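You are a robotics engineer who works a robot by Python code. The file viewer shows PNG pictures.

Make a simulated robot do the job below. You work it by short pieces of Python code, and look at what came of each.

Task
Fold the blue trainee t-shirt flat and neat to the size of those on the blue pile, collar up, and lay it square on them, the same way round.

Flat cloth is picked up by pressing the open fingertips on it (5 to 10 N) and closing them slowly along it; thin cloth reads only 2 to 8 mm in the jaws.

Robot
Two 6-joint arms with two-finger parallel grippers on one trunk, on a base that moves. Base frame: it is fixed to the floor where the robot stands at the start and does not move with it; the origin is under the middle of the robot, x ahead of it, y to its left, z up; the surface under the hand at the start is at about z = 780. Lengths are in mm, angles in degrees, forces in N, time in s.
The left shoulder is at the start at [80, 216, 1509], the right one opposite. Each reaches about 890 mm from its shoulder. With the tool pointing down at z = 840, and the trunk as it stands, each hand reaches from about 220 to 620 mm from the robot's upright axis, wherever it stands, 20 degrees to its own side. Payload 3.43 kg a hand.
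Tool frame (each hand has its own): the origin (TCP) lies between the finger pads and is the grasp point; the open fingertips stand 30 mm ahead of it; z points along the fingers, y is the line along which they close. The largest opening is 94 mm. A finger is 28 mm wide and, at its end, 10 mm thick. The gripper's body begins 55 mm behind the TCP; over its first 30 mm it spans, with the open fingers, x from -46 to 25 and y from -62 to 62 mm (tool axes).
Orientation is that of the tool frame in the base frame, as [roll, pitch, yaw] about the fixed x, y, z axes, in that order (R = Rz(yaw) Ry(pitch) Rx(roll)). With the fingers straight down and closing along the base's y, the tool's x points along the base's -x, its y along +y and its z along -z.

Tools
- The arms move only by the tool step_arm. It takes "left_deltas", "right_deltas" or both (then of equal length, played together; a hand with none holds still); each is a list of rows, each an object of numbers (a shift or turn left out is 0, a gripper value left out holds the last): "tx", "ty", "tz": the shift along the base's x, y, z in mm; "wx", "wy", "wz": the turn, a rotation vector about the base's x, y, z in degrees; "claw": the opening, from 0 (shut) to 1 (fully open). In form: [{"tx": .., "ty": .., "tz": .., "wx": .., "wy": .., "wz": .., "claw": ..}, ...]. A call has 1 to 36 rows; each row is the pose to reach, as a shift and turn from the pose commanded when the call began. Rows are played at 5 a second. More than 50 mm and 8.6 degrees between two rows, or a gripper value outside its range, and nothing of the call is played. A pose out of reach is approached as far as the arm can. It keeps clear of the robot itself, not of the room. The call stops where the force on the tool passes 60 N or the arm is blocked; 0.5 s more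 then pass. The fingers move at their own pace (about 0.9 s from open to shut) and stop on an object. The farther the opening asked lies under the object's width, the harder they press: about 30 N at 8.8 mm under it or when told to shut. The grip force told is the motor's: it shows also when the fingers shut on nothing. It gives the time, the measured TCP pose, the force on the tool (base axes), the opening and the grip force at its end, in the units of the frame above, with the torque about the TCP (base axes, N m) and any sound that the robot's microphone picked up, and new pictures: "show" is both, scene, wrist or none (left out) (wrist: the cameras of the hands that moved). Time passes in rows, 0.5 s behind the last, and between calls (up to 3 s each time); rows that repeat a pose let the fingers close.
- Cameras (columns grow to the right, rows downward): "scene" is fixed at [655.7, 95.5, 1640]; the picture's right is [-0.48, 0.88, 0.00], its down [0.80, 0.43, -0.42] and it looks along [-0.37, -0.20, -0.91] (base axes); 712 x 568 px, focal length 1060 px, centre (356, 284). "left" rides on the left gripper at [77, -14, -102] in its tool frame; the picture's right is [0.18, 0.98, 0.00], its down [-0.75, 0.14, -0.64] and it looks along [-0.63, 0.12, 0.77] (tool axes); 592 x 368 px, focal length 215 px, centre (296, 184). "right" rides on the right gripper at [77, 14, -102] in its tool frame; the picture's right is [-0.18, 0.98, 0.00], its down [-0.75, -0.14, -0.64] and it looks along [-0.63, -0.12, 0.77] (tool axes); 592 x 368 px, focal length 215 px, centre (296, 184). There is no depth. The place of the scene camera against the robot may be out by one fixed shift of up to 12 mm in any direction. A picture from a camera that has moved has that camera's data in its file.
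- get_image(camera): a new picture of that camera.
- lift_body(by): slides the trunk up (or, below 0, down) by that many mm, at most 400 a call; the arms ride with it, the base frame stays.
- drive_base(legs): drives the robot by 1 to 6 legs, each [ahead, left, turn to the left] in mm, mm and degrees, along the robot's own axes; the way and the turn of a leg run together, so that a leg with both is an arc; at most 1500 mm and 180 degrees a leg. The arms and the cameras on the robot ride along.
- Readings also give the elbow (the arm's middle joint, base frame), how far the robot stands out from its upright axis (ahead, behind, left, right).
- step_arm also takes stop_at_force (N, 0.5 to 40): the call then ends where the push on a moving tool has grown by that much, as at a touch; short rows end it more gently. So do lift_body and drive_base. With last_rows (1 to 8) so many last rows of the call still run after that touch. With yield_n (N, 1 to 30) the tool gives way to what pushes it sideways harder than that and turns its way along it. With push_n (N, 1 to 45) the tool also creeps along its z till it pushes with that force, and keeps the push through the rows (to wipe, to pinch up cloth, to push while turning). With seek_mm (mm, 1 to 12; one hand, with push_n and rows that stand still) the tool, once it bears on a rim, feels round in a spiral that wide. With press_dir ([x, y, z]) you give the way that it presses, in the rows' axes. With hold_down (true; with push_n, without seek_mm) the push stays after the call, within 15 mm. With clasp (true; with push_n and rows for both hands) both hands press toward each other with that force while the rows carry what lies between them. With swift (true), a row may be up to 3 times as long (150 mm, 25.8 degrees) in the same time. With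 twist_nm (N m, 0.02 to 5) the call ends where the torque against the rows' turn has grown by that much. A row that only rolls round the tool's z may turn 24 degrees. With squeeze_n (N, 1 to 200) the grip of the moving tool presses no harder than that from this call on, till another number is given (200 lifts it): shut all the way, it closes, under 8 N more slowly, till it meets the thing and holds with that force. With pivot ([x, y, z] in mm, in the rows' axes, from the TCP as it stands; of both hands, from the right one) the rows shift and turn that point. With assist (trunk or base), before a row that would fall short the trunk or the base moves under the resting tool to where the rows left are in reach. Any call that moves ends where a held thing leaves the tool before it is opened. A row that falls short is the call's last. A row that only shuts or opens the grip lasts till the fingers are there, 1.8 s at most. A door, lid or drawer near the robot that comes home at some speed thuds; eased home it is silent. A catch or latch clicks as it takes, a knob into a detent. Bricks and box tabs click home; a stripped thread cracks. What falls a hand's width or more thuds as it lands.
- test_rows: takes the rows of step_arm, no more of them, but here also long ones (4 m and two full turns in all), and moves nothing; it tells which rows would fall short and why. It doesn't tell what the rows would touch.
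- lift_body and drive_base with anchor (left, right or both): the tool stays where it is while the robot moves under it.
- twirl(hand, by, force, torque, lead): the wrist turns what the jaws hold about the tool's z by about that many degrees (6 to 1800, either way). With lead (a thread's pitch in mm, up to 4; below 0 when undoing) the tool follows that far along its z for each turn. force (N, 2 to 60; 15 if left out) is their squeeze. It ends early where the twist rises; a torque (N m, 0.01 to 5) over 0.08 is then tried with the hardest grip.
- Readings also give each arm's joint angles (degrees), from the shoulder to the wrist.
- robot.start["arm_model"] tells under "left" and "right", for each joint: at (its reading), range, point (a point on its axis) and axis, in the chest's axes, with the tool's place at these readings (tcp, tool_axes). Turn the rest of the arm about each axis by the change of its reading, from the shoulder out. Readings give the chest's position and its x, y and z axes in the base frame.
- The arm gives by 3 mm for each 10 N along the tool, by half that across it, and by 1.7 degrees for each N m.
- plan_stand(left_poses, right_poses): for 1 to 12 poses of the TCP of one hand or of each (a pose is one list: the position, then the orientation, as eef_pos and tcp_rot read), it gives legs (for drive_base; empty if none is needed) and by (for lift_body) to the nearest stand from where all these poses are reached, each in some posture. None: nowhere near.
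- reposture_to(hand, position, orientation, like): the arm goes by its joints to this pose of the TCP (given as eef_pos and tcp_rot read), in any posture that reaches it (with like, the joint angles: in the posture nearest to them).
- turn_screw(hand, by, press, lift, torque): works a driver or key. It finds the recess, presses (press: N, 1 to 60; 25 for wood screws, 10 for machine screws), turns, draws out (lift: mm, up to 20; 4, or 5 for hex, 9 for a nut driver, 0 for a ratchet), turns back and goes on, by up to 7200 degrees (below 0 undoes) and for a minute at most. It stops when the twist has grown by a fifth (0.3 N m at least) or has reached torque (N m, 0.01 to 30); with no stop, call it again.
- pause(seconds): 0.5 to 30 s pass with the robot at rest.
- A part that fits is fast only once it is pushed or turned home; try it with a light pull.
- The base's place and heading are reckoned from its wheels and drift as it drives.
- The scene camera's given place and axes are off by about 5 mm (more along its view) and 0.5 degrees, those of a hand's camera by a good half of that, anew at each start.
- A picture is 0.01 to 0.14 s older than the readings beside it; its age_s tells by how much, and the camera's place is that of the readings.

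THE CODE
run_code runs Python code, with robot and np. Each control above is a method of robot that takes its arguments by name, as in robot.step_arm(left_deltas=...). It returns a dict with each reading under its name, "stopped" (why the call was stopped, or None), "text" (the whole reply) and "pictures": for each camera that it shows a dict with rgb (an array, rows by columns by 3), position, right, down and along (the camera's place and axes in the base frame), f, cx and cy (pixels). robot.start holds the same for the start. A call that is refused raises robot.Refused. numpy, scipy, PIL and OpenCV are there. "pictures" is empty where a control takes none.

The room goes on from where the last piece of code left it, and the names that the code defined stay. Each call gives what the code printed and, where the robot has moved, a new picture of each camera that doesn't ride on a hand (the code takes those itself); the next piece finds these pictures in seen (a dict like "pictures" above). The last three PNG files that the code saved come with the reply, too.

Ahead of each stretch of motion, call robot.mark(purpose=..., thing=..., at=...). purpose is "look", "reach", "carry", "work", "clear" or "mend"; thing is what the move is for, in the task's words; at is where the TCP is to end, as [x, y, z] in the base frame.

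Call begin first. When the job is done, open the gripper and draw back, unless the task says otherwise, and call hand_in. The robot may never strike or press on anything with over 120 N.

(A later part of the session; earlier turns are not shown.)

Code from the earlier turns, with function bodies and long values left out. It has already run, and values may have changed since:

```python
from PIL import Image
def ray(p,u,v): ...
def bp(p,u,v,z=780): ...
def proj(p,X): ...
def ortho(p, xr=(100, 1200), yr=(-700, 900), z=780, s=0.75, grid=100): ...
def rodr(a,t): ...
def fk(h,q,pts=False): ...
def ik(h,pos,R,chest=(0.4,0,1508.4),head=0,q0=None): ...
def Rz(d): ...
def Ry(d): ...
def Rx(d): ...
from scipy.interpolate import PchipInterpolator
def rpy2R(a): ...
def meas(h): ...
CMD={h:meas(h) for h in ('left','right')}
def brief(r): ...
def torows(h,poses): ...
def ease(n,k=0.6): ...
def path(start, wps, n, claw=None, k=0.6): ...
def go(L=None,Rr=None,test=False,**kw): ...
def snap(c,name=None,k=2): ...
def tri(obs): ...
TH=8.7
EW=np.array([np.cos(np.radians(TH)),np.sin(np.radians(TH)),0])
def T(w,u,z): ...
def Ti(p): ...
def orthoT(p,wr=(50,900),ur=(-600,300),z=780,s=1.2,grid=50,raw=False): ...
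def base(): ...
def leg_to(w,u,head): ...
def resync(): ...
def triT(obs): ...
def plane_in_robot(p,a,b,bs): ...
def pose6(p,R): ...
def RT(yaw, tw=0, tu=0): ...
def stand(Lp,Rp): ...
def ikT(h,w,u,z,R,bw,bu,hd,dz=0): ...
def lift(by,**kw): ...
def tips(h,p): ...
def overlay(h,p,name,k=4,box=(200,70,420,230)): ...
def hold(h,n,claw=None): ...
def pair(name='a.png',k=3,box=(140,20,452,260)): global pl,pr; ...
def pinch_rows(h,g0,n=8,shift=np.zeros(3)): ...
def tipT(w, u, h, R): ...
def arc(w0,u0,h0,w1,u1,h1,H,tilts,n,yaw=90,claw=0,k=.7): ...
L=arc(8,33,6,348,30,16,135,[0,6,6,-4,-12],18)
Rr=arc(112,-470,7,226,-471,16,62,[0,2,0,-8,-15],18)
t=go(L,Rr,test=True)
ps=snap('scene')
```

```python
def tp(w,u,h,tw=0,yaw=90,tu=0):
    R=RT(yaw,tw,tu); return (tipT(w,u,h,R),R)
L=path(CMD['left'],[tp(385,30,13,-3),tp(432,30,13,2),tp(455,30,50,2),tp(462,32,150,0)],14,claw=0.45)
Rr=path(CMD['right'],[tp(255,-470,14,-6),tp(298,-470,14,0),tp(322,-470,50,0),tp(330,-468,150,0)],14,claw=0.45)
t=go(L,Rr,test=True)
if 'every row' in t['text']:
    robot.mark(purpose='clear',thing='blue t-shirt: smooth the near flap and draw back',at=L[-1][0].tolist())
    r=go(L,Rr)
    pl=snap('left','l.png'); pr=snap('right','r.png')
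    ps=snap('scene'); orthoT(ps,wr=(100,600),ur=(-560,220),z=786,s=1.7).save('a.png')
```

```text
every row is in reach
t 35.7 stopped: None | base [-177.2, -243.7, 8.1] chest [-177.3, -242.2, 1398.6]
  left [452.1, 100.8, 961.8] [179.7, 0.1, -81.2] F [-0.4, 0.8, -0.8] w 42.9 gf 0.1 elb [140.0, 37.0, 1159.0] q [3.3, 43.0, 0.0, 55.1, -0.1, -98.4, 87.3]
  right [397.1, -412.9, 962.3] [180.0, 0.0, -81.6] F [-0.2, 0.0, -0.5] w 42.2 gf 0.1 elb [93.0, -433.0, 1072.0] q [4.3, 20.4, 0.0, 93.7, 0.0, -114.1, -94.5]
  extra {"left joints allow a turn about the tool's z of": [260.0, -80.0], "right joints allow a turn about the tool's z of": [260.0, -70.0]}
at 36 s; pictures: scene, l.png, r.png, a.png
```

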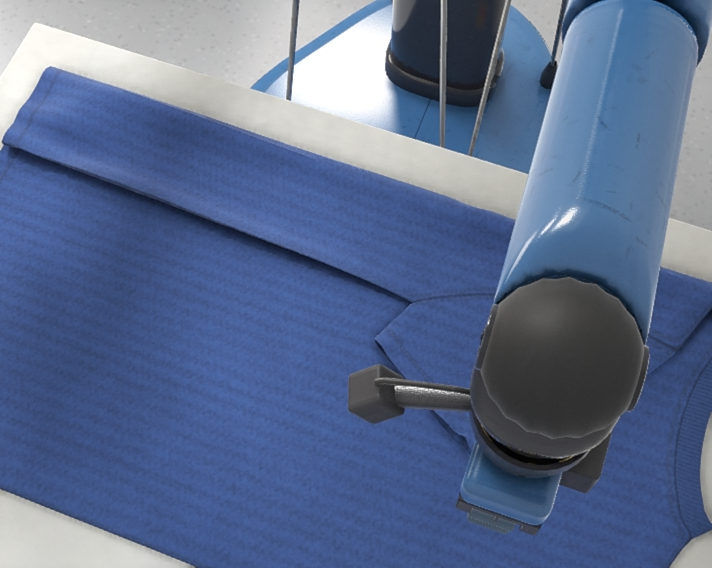

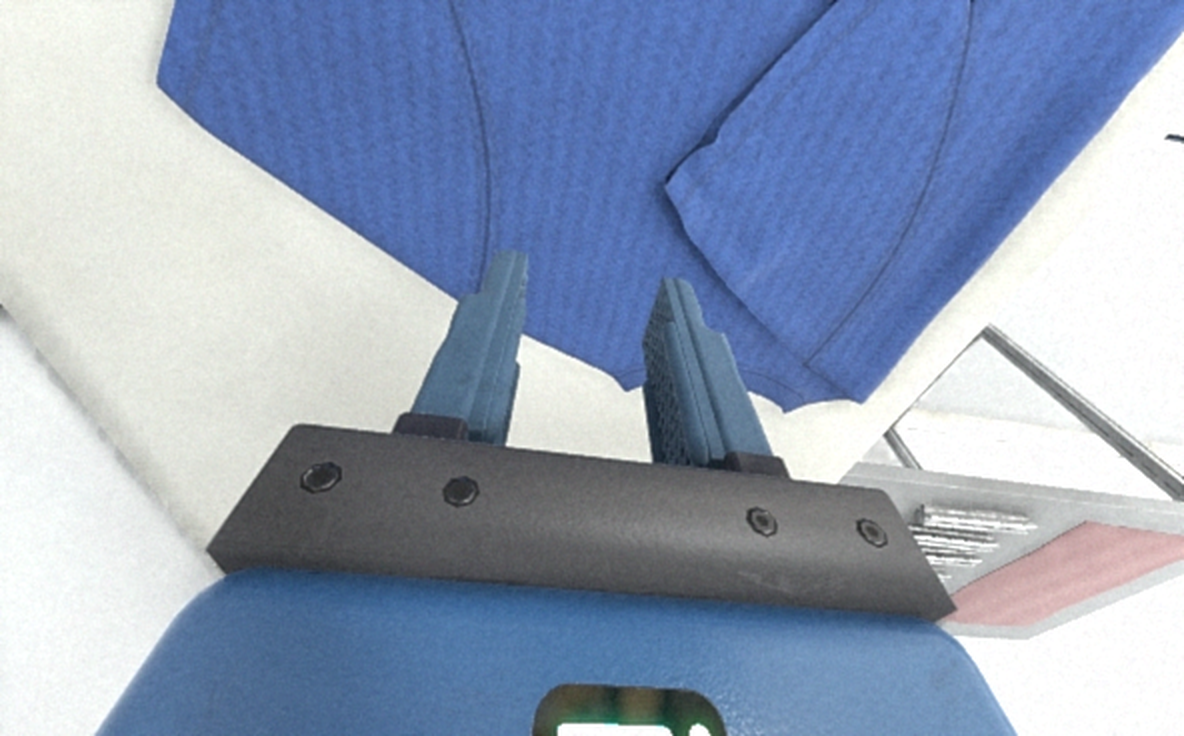

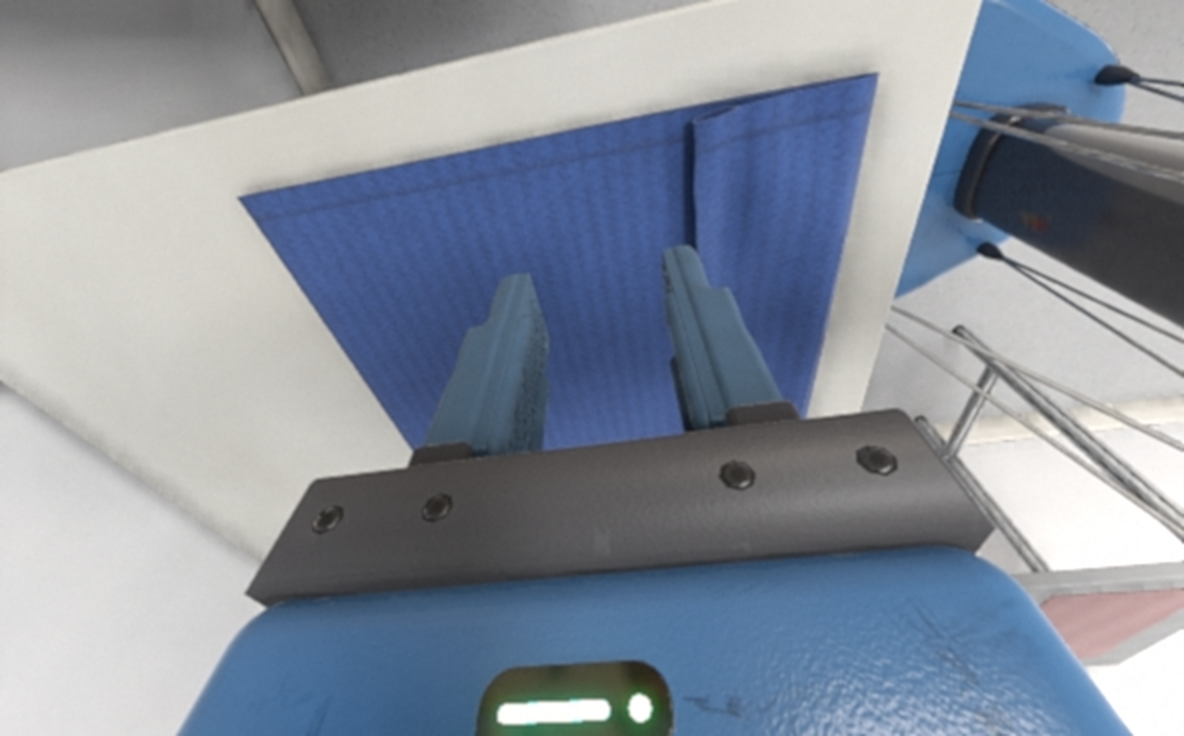

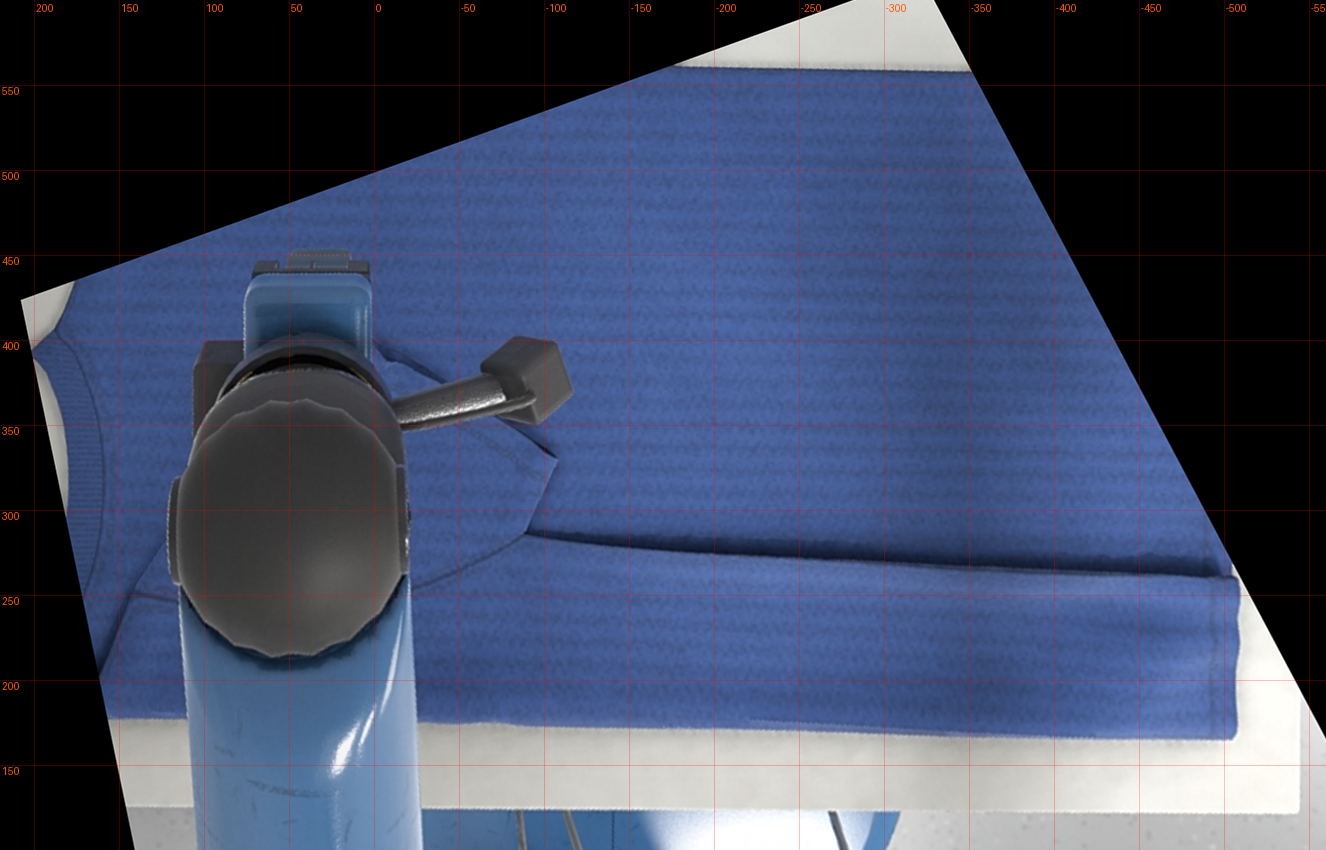

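```python
def m(p,u,v,z=784): return Ti(bp(p,u/2,v/2,z))
print('far tip',m(pl,157,85),'cuff',m(pl,177,0),'neck far',m(pl,627,391),'neck near',m(pl,786,412),'fold top',m(pl,863,403,787),'fold',m(pl,1180,25,787),'near tip',m(pl,666,185,790))
print('far hem',m(pr,239,198),'far edge',m(pr,412,448),'fold hem',m(pr,878,73,787),'fold',m(pr,808,415,787),'flap',m(pr,693,123,790))
print('flap corner',tri([(pr,693/2,123/2),(ps,2,142)]), 'table edge',m(pr,980,0,782),m(pr,863,410,782))
a=orthoT(pl,wr=(130,760),ur=(-50,250),z=785,s=1.6,grid=50);b=orthoT(pr,wr=(130,760),ur=(-550,-250),z=785,s=1.6,grid=50)
im=Image.new('RGB',(960,1008));im.paste(a,(0,0));im.paste(b,(480,0));im.save('b.png')
Image.fromarray(pr['rgb']).crop((320,20,460,130)).resize((1120,880),Image.BICUBIC).save('c.png')
```

```text
far tip [703.2  28.3 784. ] cuff [677.6 -12.3 784. ] neck far [397.3 204.4 784. ] neck near [244.7 203.8 784. ] fold top [183.7 177.7 787. ] fold [182.6 -95.5 787. ] near tip [416.3  26.3 790. ]
far hem [ 553.9 -498.4  784. ] far edge [ 557.9 -247.8  784. ] fold hem [ 169.7 -491.1  787. ] fold [ 173.4 -224.   787. ] flap [ 268.4 -486.9  790. ]
flap corner (array([ 343.5, -444.9,  812.4]), [0.0, 0.0]) table edge [ 123.9 -512.5  782. ] [ 121.1 -215.3  782. ]
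at 36 s; pictures: b.png, c.png
```

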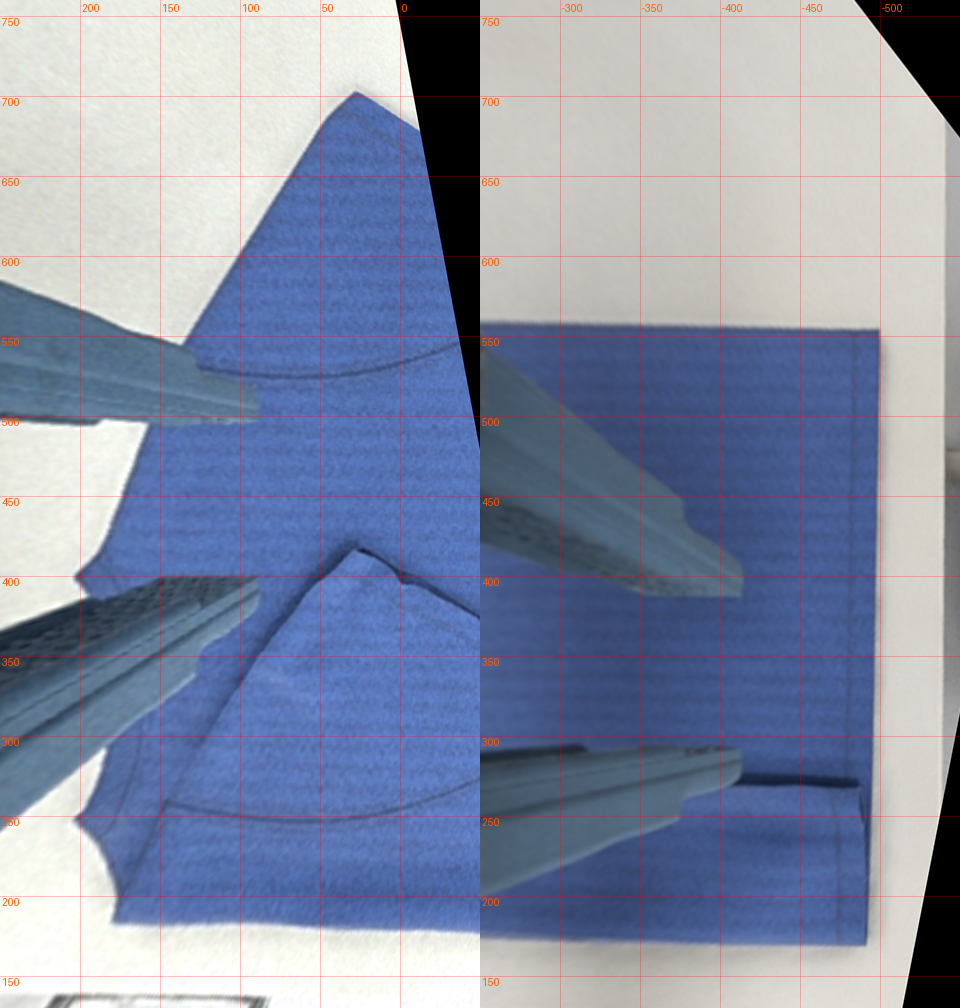

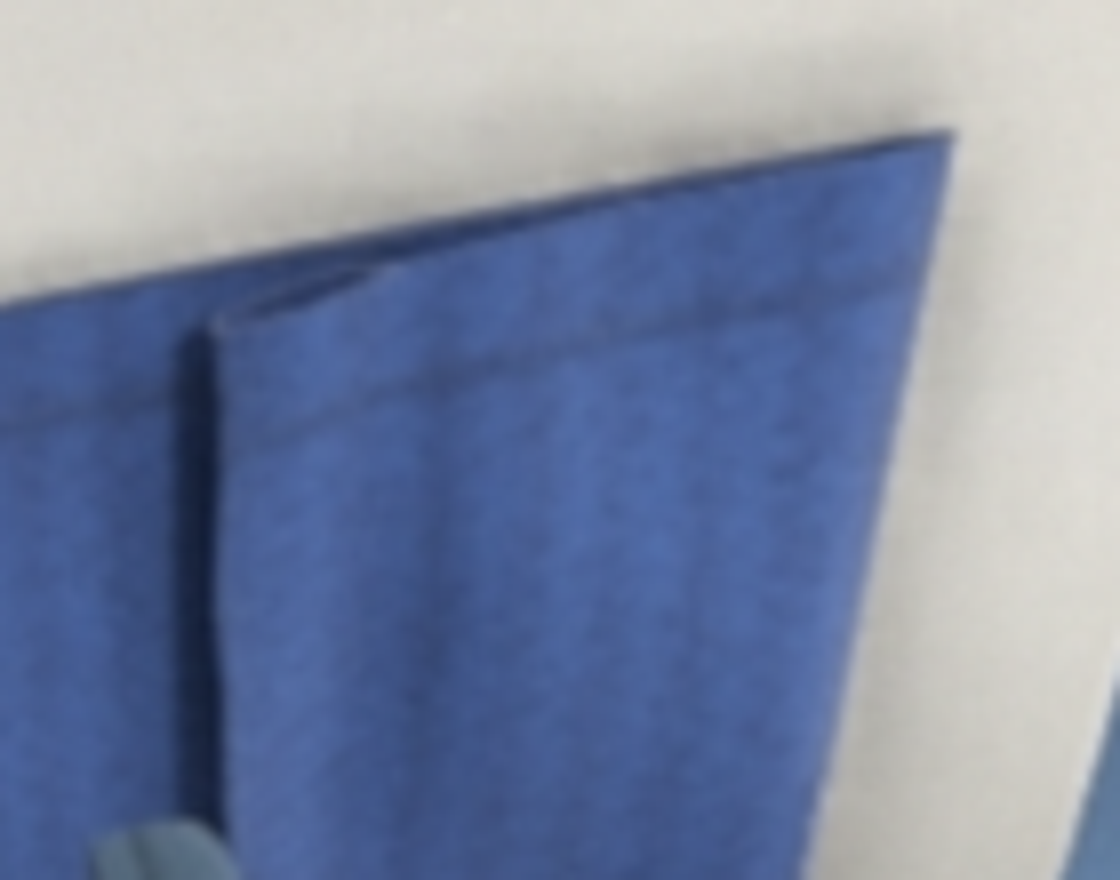

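```python
for dz in (-200,-220):
    print(dz,'L',[ikT('left',w,22,z,RT(90,t),-15,-214,0,dz) for w,z,t in [(661,812,0)]],[ikT('left',w,22,z,RT(90,t),-15,-214,0,dz)[1] for w,z,t in [(580,900,10),(455,945,22),(340,900,20),(270,832,12),(200,830,8),(190,900,20)]],
     'R',[ikT('right',w,-478,z,RT(90,t),-15,-214,0,dz)[1] for w,z,t in [(530,812,0),(530,870,5),(450,875,12),(385,828,12),(310,826,5),(300,900,20)]])
robot.mark(purpose='reach',thing='blue t-shirt, far sleeve and hem corner',at=T(661,22,812).tolist())
r=robot.drive_base(legs=[leg_to(-15,-214,TH)]); brief(r); resync()
lift(-95)
print('base',Ti([*base()[:2],0]),Ti(meas('left')[0]),Ti(meas('right')[0]))
pl=snap('left'); pr=snap('right')
a=orthoT(pl,wr=(440,760),ur=(-60,180),z=785,s=3,grid=20);b=orthoT(pr,wr=(340,660),ur=(-560,-320),z=785,s=3,grid=20)
im=Image.new('RGB',(1440,960));im.paste(a,(0,0));im.paste(b,(720,0));im.save('b.png')
```

```text
-200 L [([2, 45, 0, 40, 0, -85, 88], 0)] [0, 0, 0, 0, 0, 43] R [0, 0, 0, 0, 0, 0]
-220 L [([2, 44, 0, 46, 0, -90, 88], 0)] [0, 0, 0, 0, 0, 62] R [0, 0, 0, 0, 0, 6]
t 41.9 stopped: stopped in leg 1: the robot was blocked (the scanner: something stands in the base's way); the commanded pose is now the measured one | base [-4.6, -216.0, 9.2] chest [-5.4, -215.7, 1398.6]
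  left [619.1, 136.4, 961.8] [179.7, 0.1, -80.4] F [-0.3, 1.7, 0.4] w 42.9 gf 0.1 elb [308.0, 68.0, 1159.0] q [3.3, 43.0, 0.0, 55.1, -0.1, -98.4, 87.3]
  right [571.6, -378.2, 961.9] [179.9, 0.0, -80.8] F [-0.8, -0.1, -1.5] w 42.2 gf 0.0 elb [267.0, -403.0, 1072.0] q [4.3, 20.4, 0.0, 93.6, 0.0, -114.0, -94.5]
  extra {'stops so far': 1, 'stopped in leg 1': "the robot was blocked (the scanner: something stands in the base's way); the commanded pose is now the measured one"}
t 43.6 stopped: None | base [-4.5, -216.0, 9.2] chest [-5.7, -215.8, 1303.2]
  left [619.6, 136.3, 867.5] [179.7, 0.1, -80.4] F [0.4, -0.8, -0.6] w 42.9 gf 0.0 elb [308.0, 68.0, 1064.0] q [3.3, 43.2, 0.0, 55.0, -0.1, -98.4, 87.3]
  right [571.8, -378.7, 867.7] [179.9, 0.0, -80.8] F [-0.2, -0.4, -0.5] w 42.2 gf 0.1 elb [268.0, -403.0, 977.0] q [4.3, 20.5, 0.0, 93.6, 0.0, -114.2, -94.6]
  extra {'stops so far': 1}
base [ -37.1 -212.8    0. ] [633.1  41.  867.5] [ 507.9 -460.8  867.7]
at 44 s; pictures: scene, b.png
```

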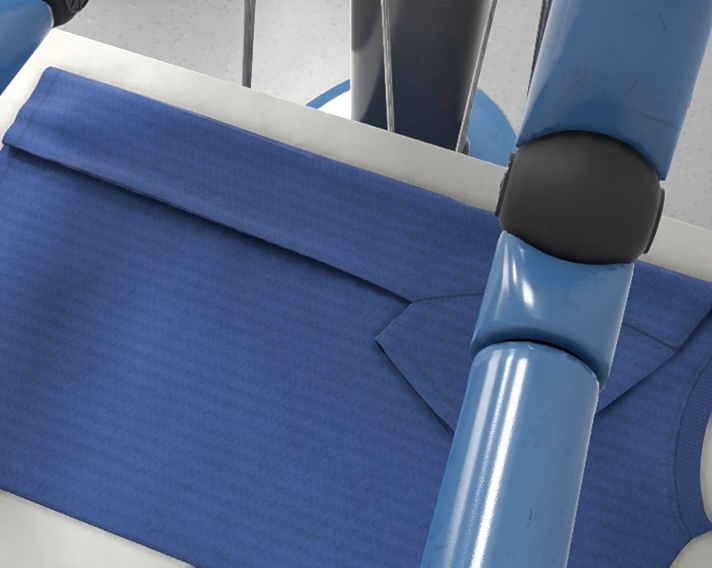

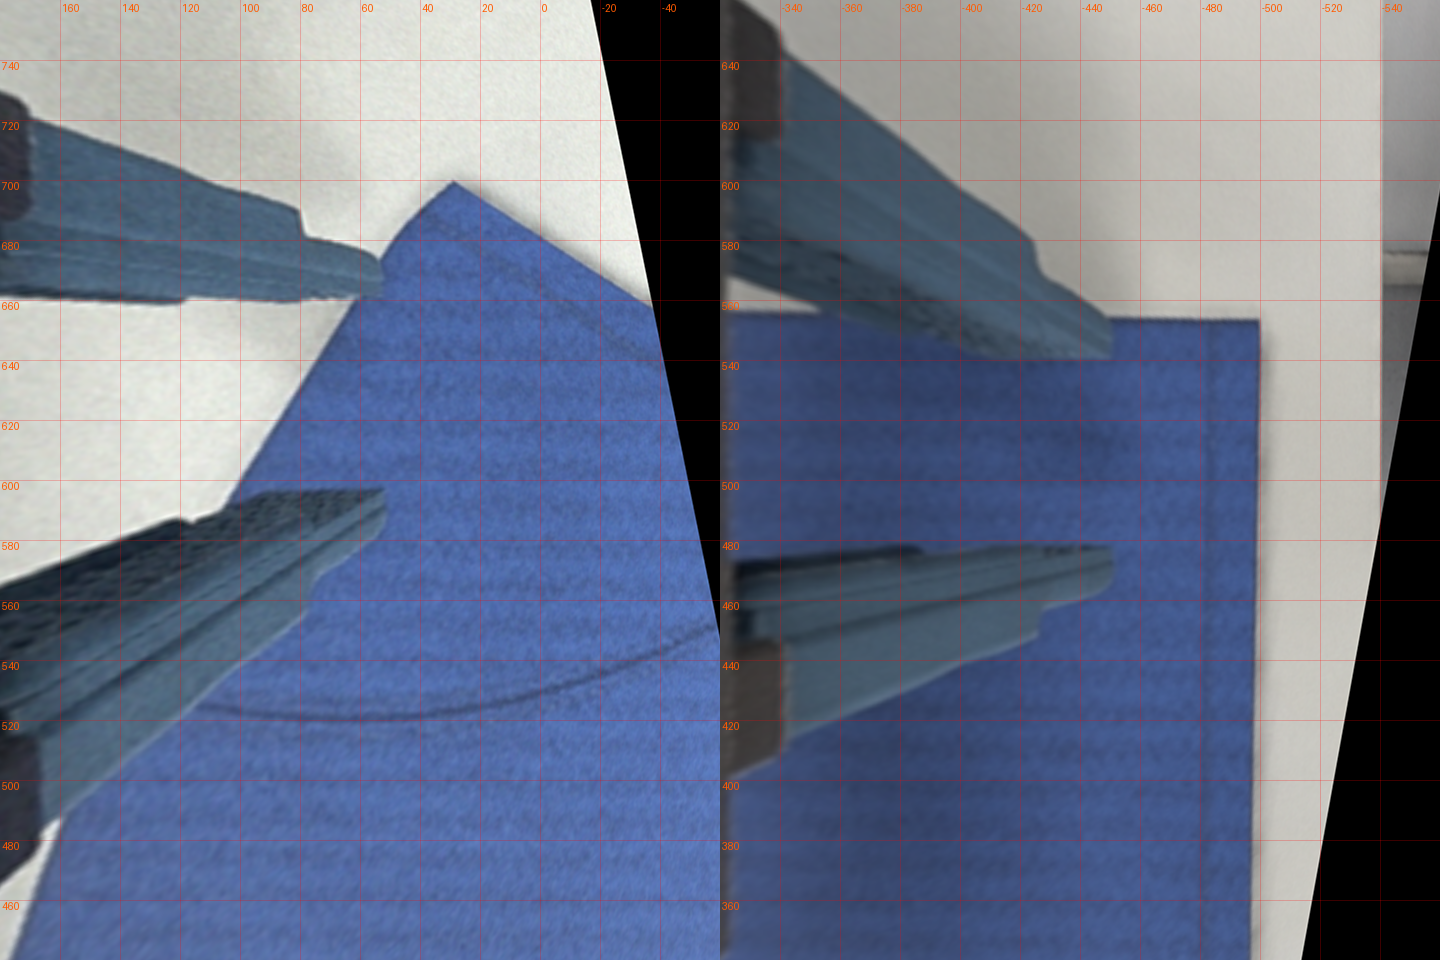

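```python
print(r['text'][:200] if False else '')
bT=Ti([*base()[:2],0]); hd=base()[2]-TH
for dz in (-205,-235):
    print(dz,'L',[ikT('left',w,24,z,RT(90,t),bT[0],bT[1],hd,dz) for w,z,t in [(650,811,0),(656,811,0)]],[ikT('left',w,24,z,RT(90,t),bT[0],bT[1],hd,dz)[1] for w,z,t in [(580,900,10),(455,945,20),(340,900,20),(270,832,14),(195,830,12),(190,900,30)]],
     'R',[ikT('right',w,-481,z,RT(90,t),bT[0],bT[1],hd,dz)[1] for w,z,t in [(530,812,0),(450,875,12),(385,828,12),(310,826,5),(300,900,20)]])
L=path(CMD['left'],[(T(649,25,845),RT(90)),(T(650,24,818),RT(90))],6,claw=0.41);Rr=path(CMD['right'],[(T(527,-478,845),RT(90)),(T(531,-481,818),RT(90))],6,claw=0.41)
t=go(L+[(T(650,24,808),RT(90))],Rr+[(T(531,-481,808),RT(90))],test=True)
```

```text
-205 L [([1, 50, 0, 32, 0, -82, 88], 0), ([1, 53, 0, 26, 0, -79, 88], 0)] [0, 0, 0, 0, 0, 33] R [0, 0, 0, 0, 0]
-235 L [([1, 48, 0, 42, 0, -89, 88], 0), ([1, 50, 0, 38, 0, -87, 88], 0)] [0, 9, 0, 0, 0, 60] R [0, 0, 0, 0, 3]
every row is in reach
at 44 s; pictures: scene
```

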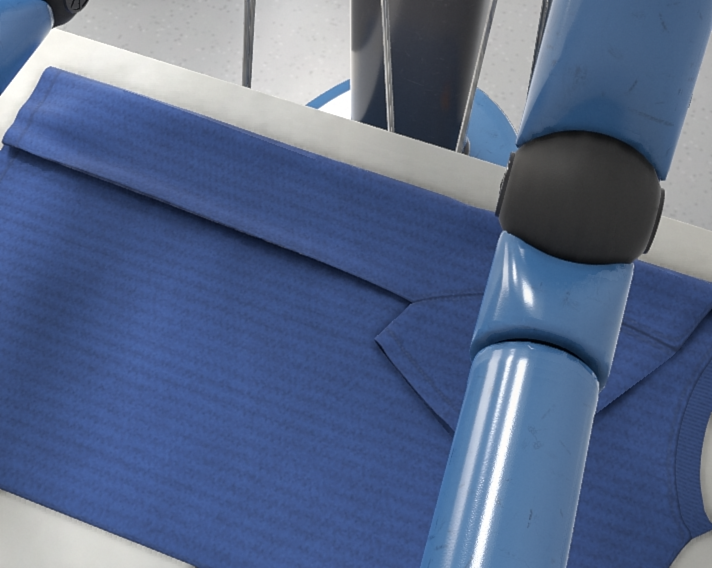

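```python
robot.mark(purpose='reach',thing='blue t-shirt, far sleeve and hem corner',at=T(654,24,812).tolist())
L=path(CMD['left'],[(T(652,25,840),RT(90)),(T(654,24,818),RT(90))],6,claw=0.41);Rr=path(CMD['right'],[(T(527,-479,840),RT(90)),(T(530,-481,818),RT(90))],6,claw=0.41)
r=go(L,Rr)
r=go(hold('left',3),hold('right',3),push_n=8)
pair()
print(Ti(meas('left')[0]),Ti(meas('right')[0]))
```

```text
t 45.3 stopped: None | base [-4.6, -216.0, 9.2] chest [-5.3, -215.8, 1303.1]
  left [641.9, 122.6, 817.0] [-179.9, -0.2, -81.4] F [0.9, 1.5, -0.7] w 38.7 gf 0.0 elb [336.0, 66.0, 1099.0] q [1.7, 50.1, 0.0, 32.6, 0.2, -82.7, 87.9]
  right [596.6, -394.7, 817.3] [179.8, 0.0, -81.3] F [-0.3, 0.0, -0.2] w 38.3 gf 0.0 elb [280.0, -409.0, 983.0] q [6.5, 22.6, 0.0, 81.2, 0.0, -104.0, -96.1]
  extra {"left joints allow a turn about the tool's z of": [260.0, -80.0], "right joints allow a turn about the tool's z of": [260.0, -70.0], 'stops so far': 1}
t 46.2 stopped: None | base [-4.6, -216.0, 9.2] chest [-7.7, -216.1, 1303.3]
  left [642.2, 122.7, 812.5] [-179.6, -0.2, -81.4] F [1.1, 1.6, 8.4] w 38.7 gf 0.1 elb [341.0, 67.0, 1107.0] q [1.7, 51.5, 0.0, 28.8, 0.2, -80.0, 87.9]
  right [596.2, -394.8, 812.8] [180.0, 0.0, -81.3] F [0.6, 0.2, 7.6] w 38.3 gf 0.0 elb [280.0, -409.0, 983.0] q [6.4, 22.6, 0.0, 80.2, 0.0, -102.8, -96.1]
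  extra {'left_mean force': [1.25, 1.49, 2.94], 'right_mean force': [0.28, -0.13, 2.76], "left joints allow a turn about the tool's z of": [260.0, -80.0], "right joints allow a turn about the tool's z of": [260.0, -70.0], 'stops so far': 1}
  (cmd reset to measured) left
  (cmd reset to measured) right
[653.4  24.1 812.5] [ 529.6 -480.4  812.8]
at 46 s; pictures: scene, a.png
```

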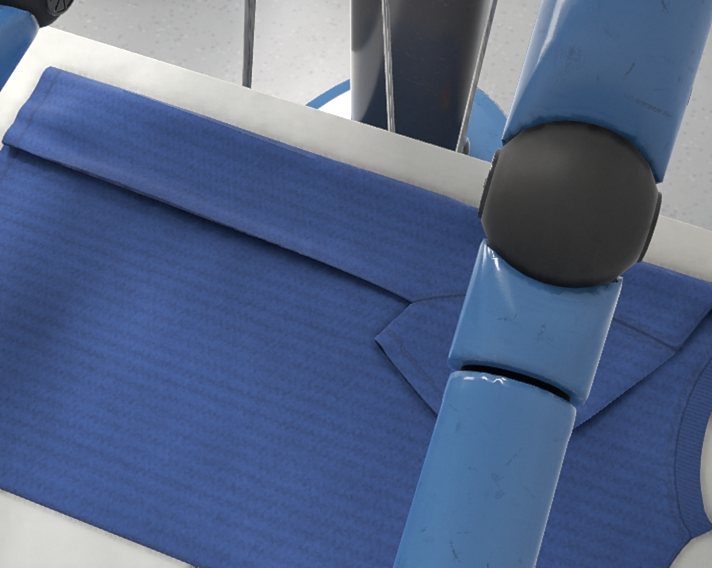

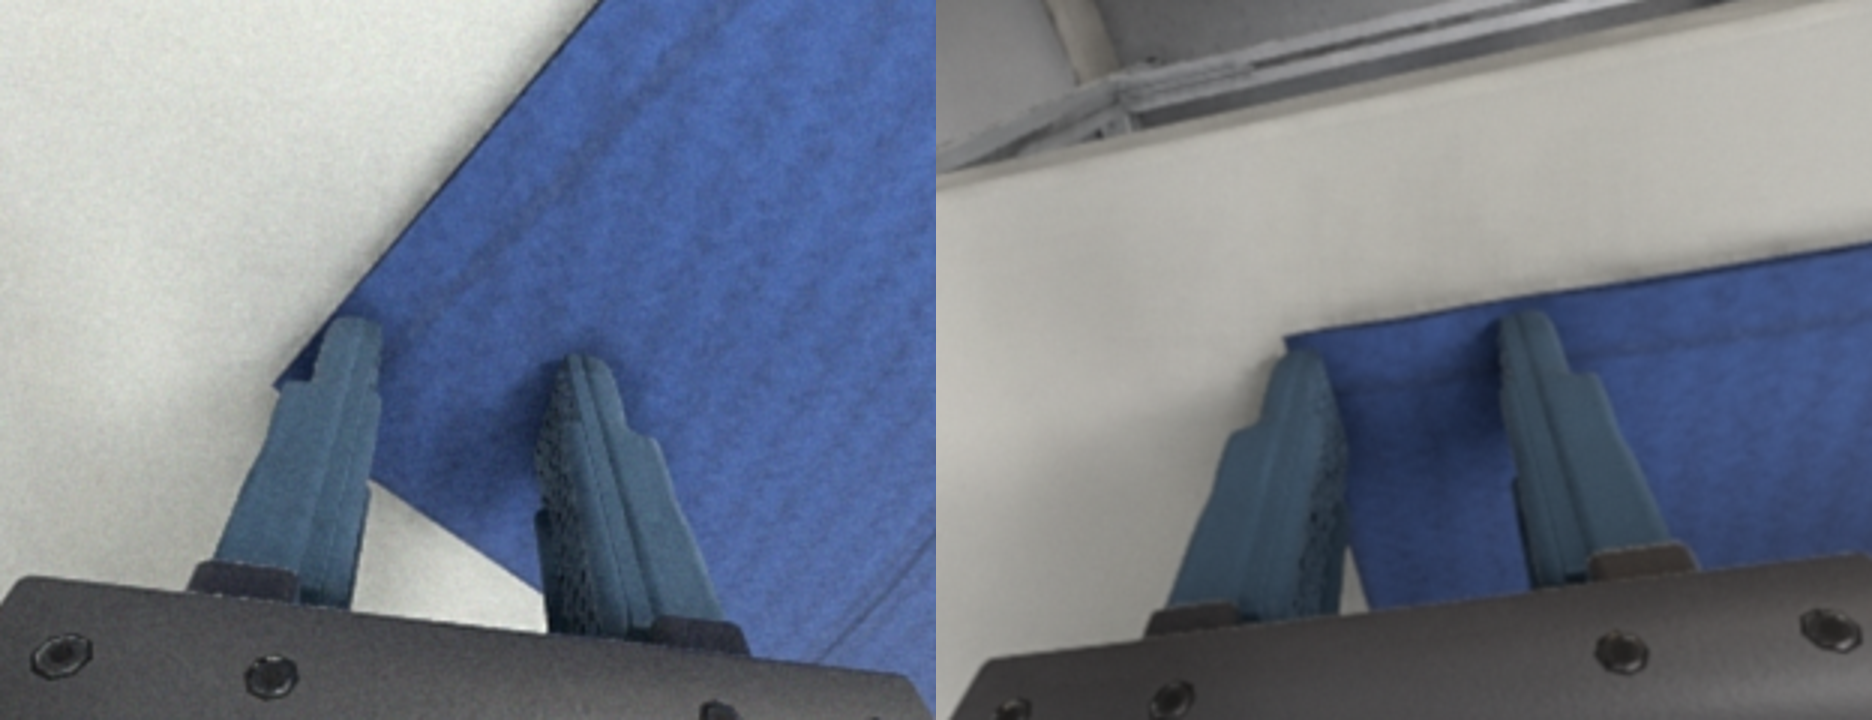

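```python
r=go(pinch_rows('left',38.5,7,-15*EW),pinch_rows('right',38.5,7,-15*EW),push_n=8)
pair()
print(Ti(meas('left')[0]),Ti(meas('right')[0]))
ps=snap('scene'); orthoT(ps,wr=(100,600),ur=(-560,220),z=786,s=1.7).save('b.png')
```

```text
t 48.1 stopped: None | base [-4.5, -216.0, 9.2] chest [-7.3, -216.1, 1303.1]
  left [629.1, 120.8, 812.5] [-179.6, -0.3, -81.4] F [3.2, 2.3, 8.2] w 3.7 gf 29.5 elb [320.0, 63.0, 1077.0] q [1.8, 45.8, 0.0, 40.0, 0.3, -85.4, 87.8]
  right [582.6, -396.8, 812.9] [-179.5, -0.3, -81.3] F [2.9, -0.5, 8.0] w 4.4 gf 30.3 elb [265.0, -410.0, 975.0] q [6.5, 20.0, 0.0, 84.2, -0.2, -103.8, -96.3]
  extra {"left joints allow a turn about the tool's z of": [260.0, -80.0], "right joints allow a turn about the tool's z of": [260.0, -70.0], 'stops so far': 1}
  (cmd reset to measured) left
  (cmd reset to measured) right
[640.1  24.3 812.5] [ 515.9 -480.4  812.9]
at 48 s; pictures: scene, a.png, b.png
```

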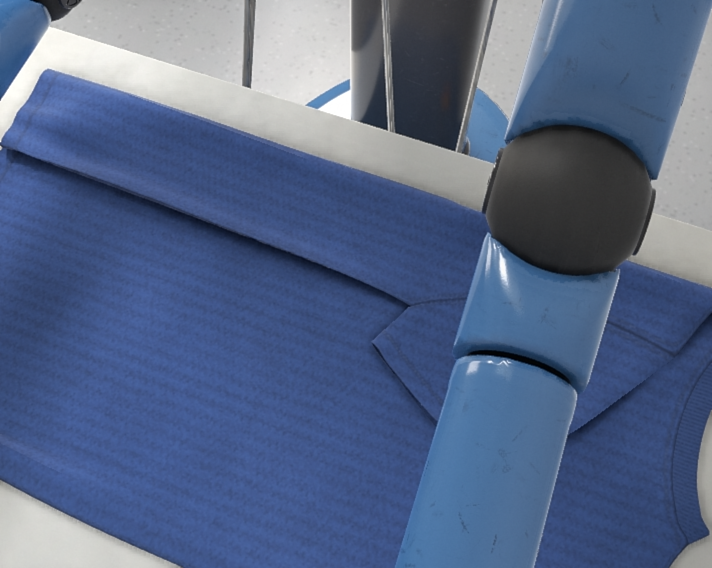

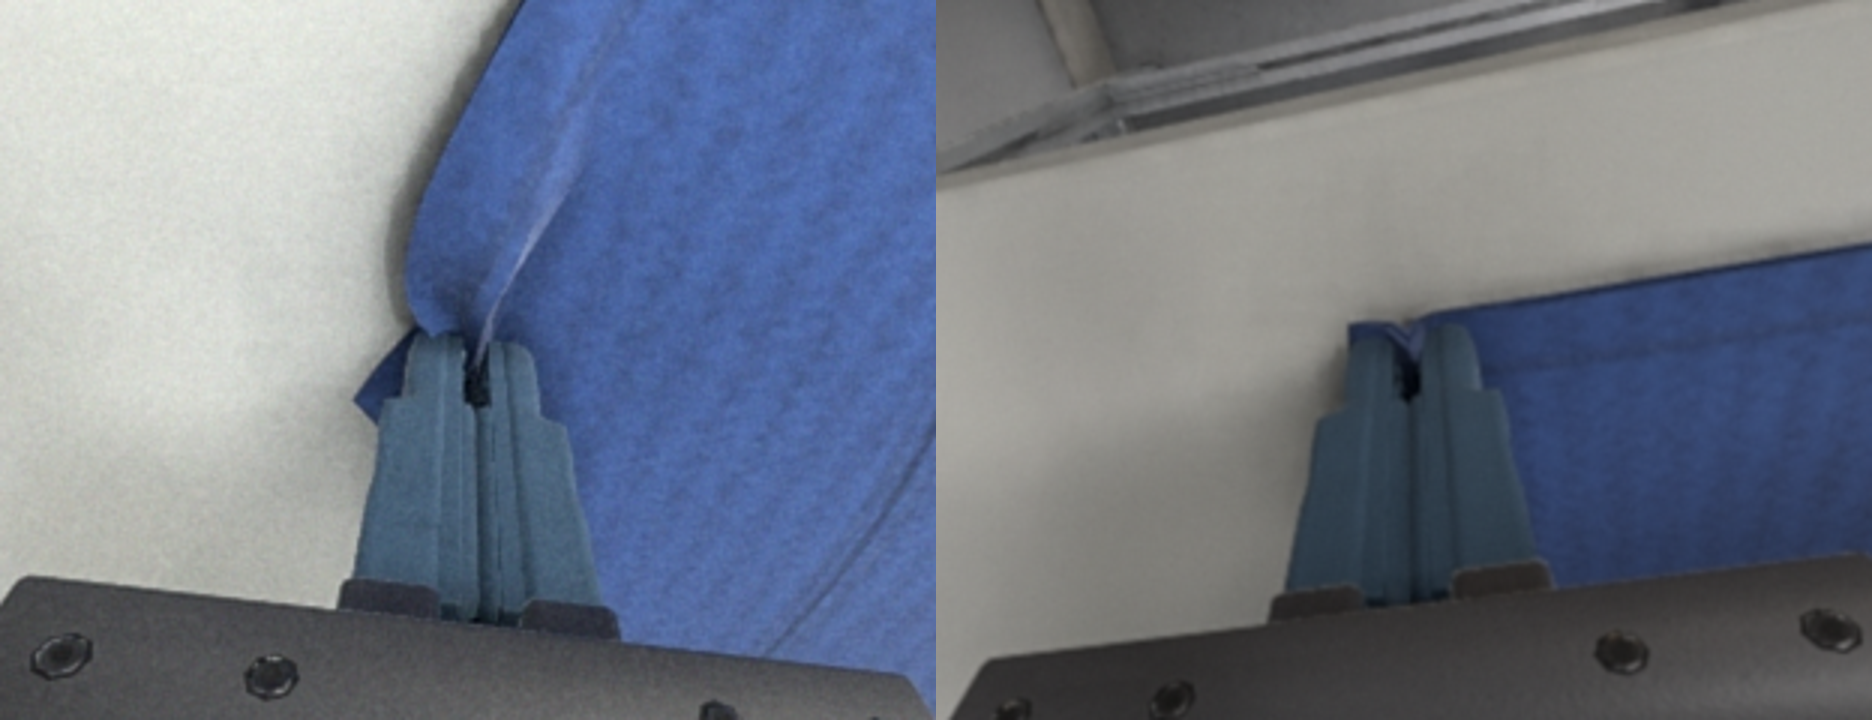

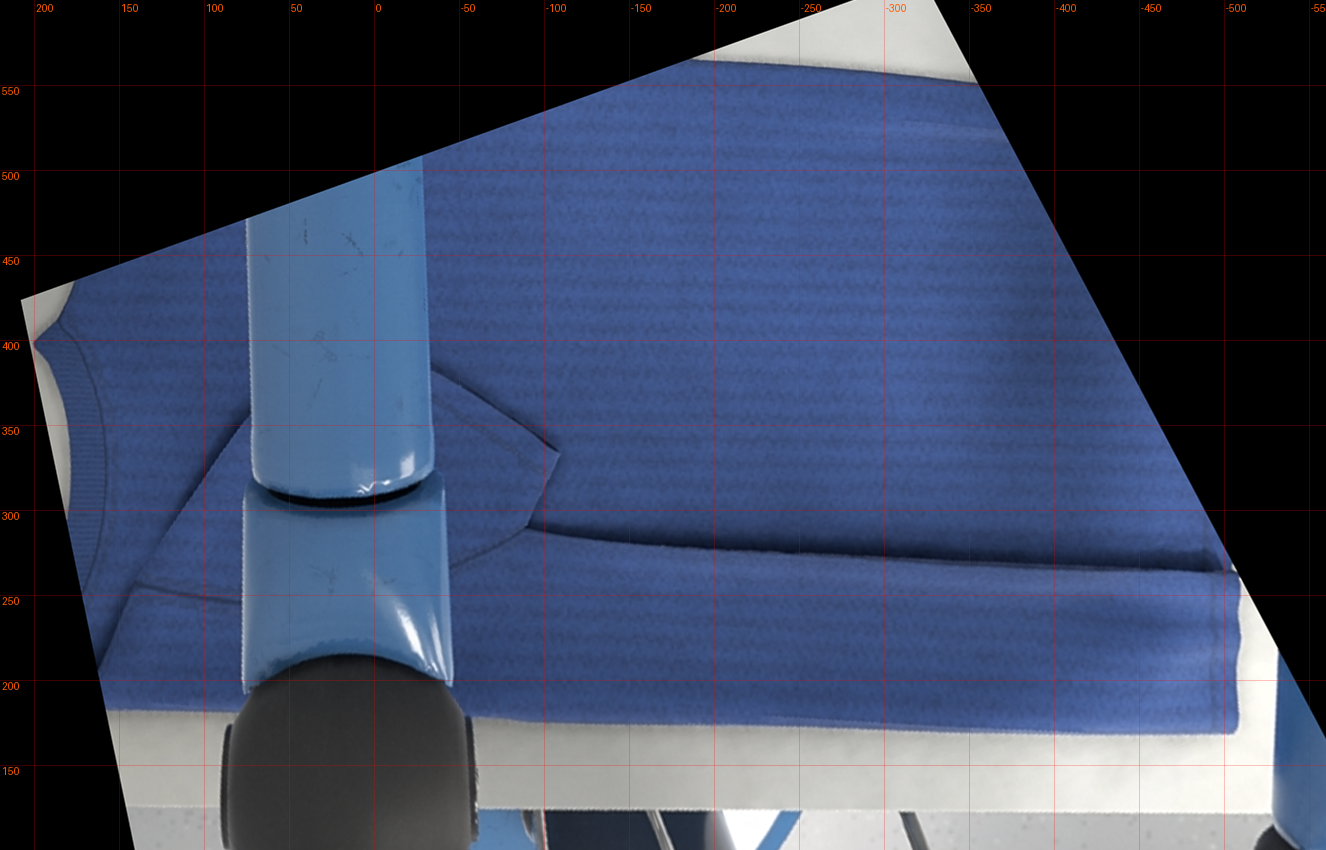

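```python
L=arc(640,24.3,3,281,30,25,138,[0,12,21,21,14],19)
Rr=arc(516,-480.4,3,391,-479,20,65,[0,5,12,14,14],19)
t=go(L,Rr,test=True)
if 'every row' in t['text']:
    robot.mark(purpose='work',thing='blue t-shirt: fold the far side in',at=L[-1][0].tolist())
    r=go(L,Rr); resync()
    pl=snap('left','l.png'); pr=snap('right','r.png')
    ps=snap('scene'); orthoT(ps,wr=(100,600),ur=(-560,220),z=786,s=1.7).save('a.png')
```

```text
every row is in reach
t 52.3 stopped: None | base [-4.6, -216.0, 9.2] chest [-5.6, -215.8, 1303.1]
  left [263.9, 70.3, 831.1] [-166.3, 0.1, -81.1] F [1.7, -0.3, -1.8] w 3.5 gf 29.7 elb [-83.0, -27.0, 962.0] q [7.8, -26.4, 0.0, 135.4, 1.8, -95.4, 82.5]
  right [450.2, -416.1, 826.7] [-166.5, 0.1, -81.1] F [0.5, -0.9, 1.7] w 4.4 gf 30.2 elb [96.0, -416.0, 939.0] q [10.4, -7.6, 0.0, 120.1, 2.6, -99.2, -99.6]
  extra {"left joints allow a turn about the tool's z of": [250.0, -90.0], "right joints allow a turn about the tool's z of": [270.0, -70.0], 'stops so far': 1}
  (cmd reset to measured) left
  (cmd reset to measured) right
at 53 s; pictures: scene, l.png, r.png, a.png
```

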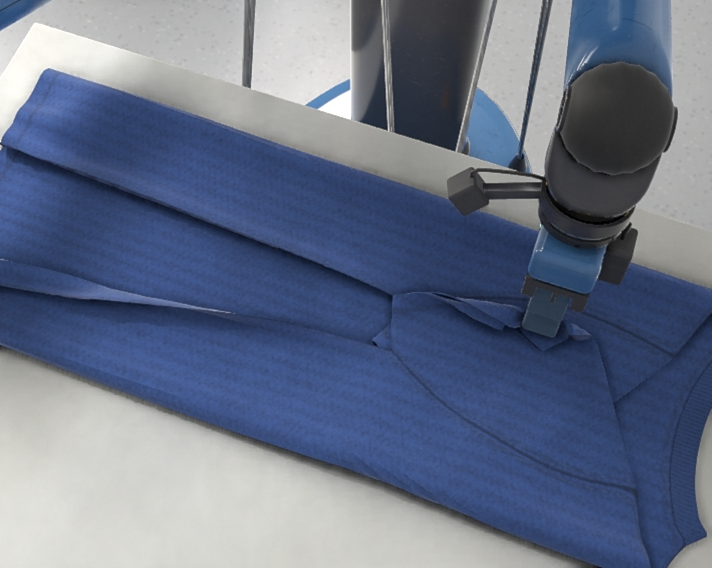

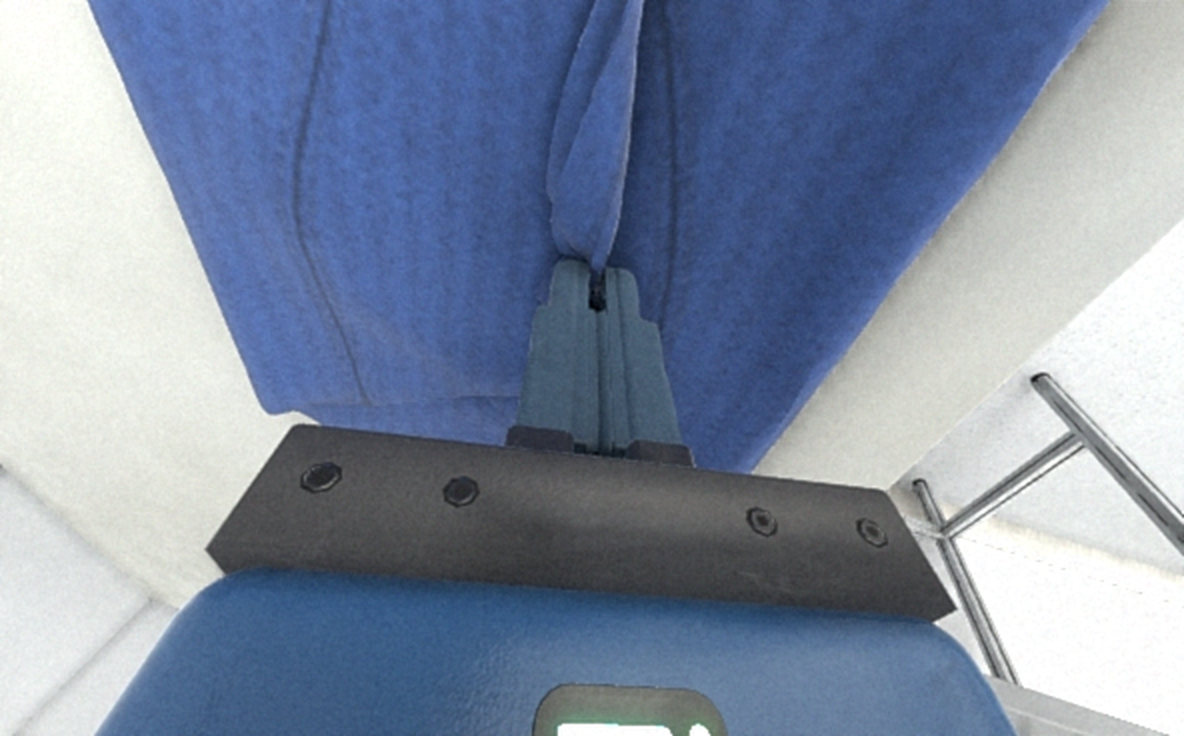

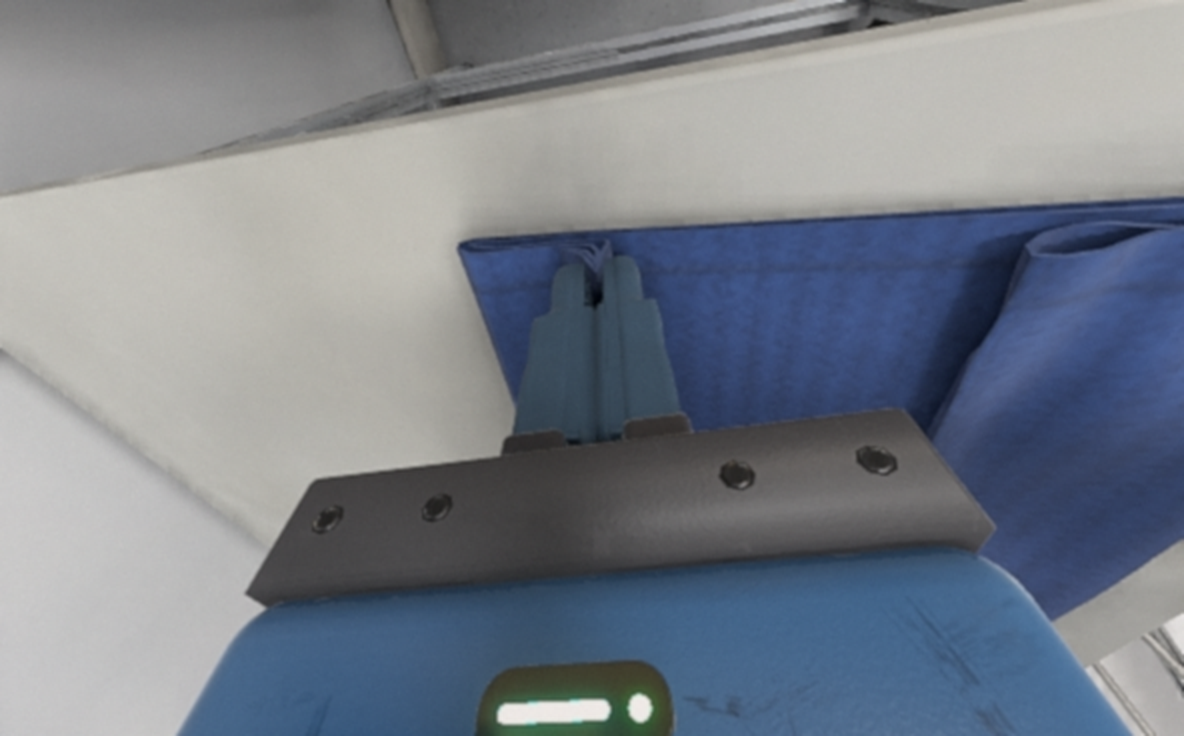

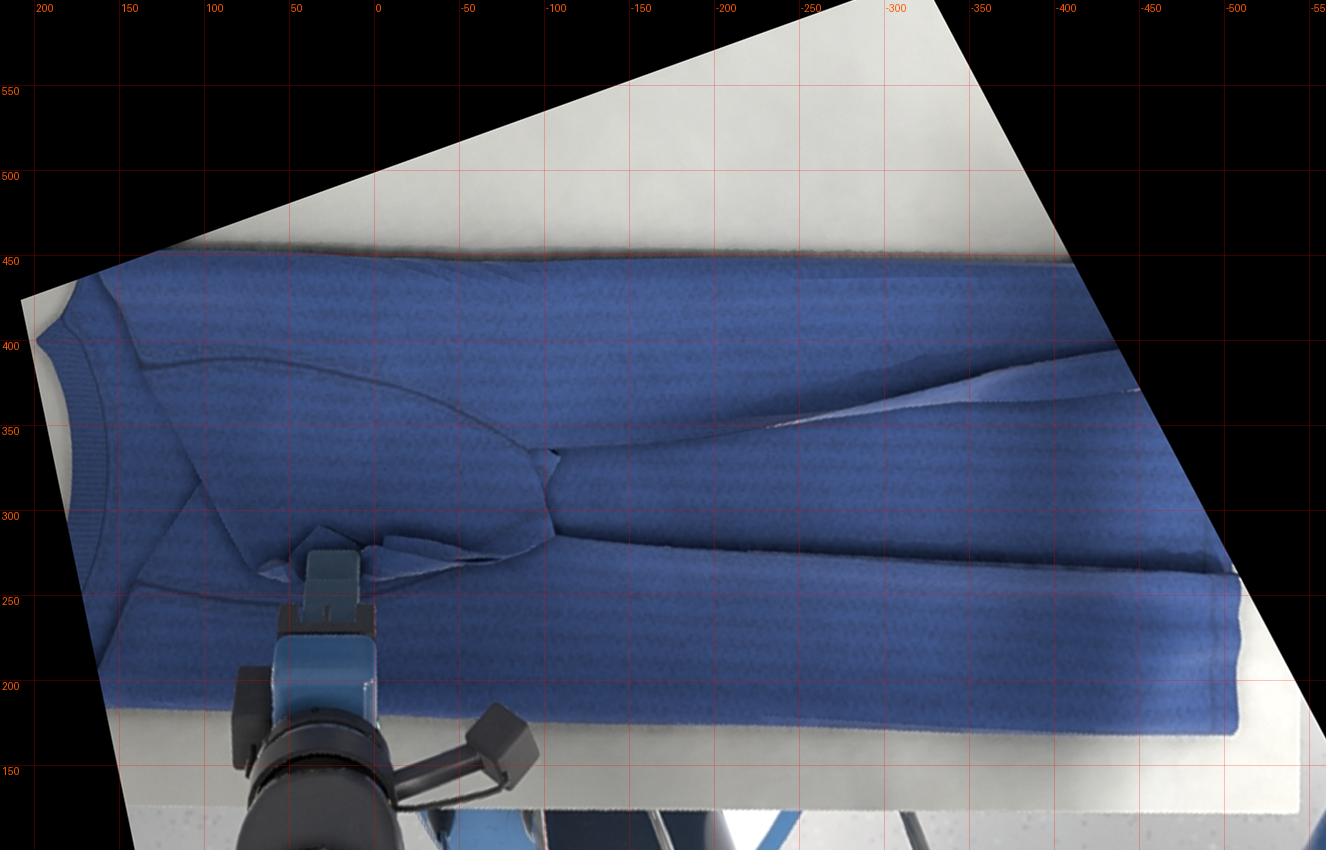

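```python
print(Ti(meas('left')[0]),Ti(meas('right')[0]))
L=hold('left',1,0.43)+path(CMD['left'],[tp(245,29,20,11),tp(205,28,19,10),tp(192,28,40,14)],10,claw=0.43)
Rr=hold('right',1,0.43)+path(CMD['right'],[tp(360,-479,15,8),tp(328,-479,15,4),tp(312,-479,45,6)],10,claw=0.43)
t=go(L,Rr,test=True)
if 'every row' in t['text']:
    robot.mark(purpose='clear',thing='blue t-shirt: smooth the far flap and draw back',at=L[-1][0].tolist())
    r=go(L,Rr)
    pl=snap('left','l.png'); pr=snap('right','r.png'); PA=(pl,pr)
    ps=snap('scene'); orthoT(ps,wr=(100,600),ur=(-560,220),z=786,s=1.7).save('a.png')
```

```text
[271.5  29.6 831.1] [ 382.1 -479.4  826.7]
left hand would fall short: row 10, 11 (row 10: the arm would meet the robot's body; short by 3.0 mm and 0.0 degrees; the last pose is in reach with the trunk moved by 200.0 mm; with assist the robot looks for a place from which the rows are in reach)
at 53 s; pictures: scene
```

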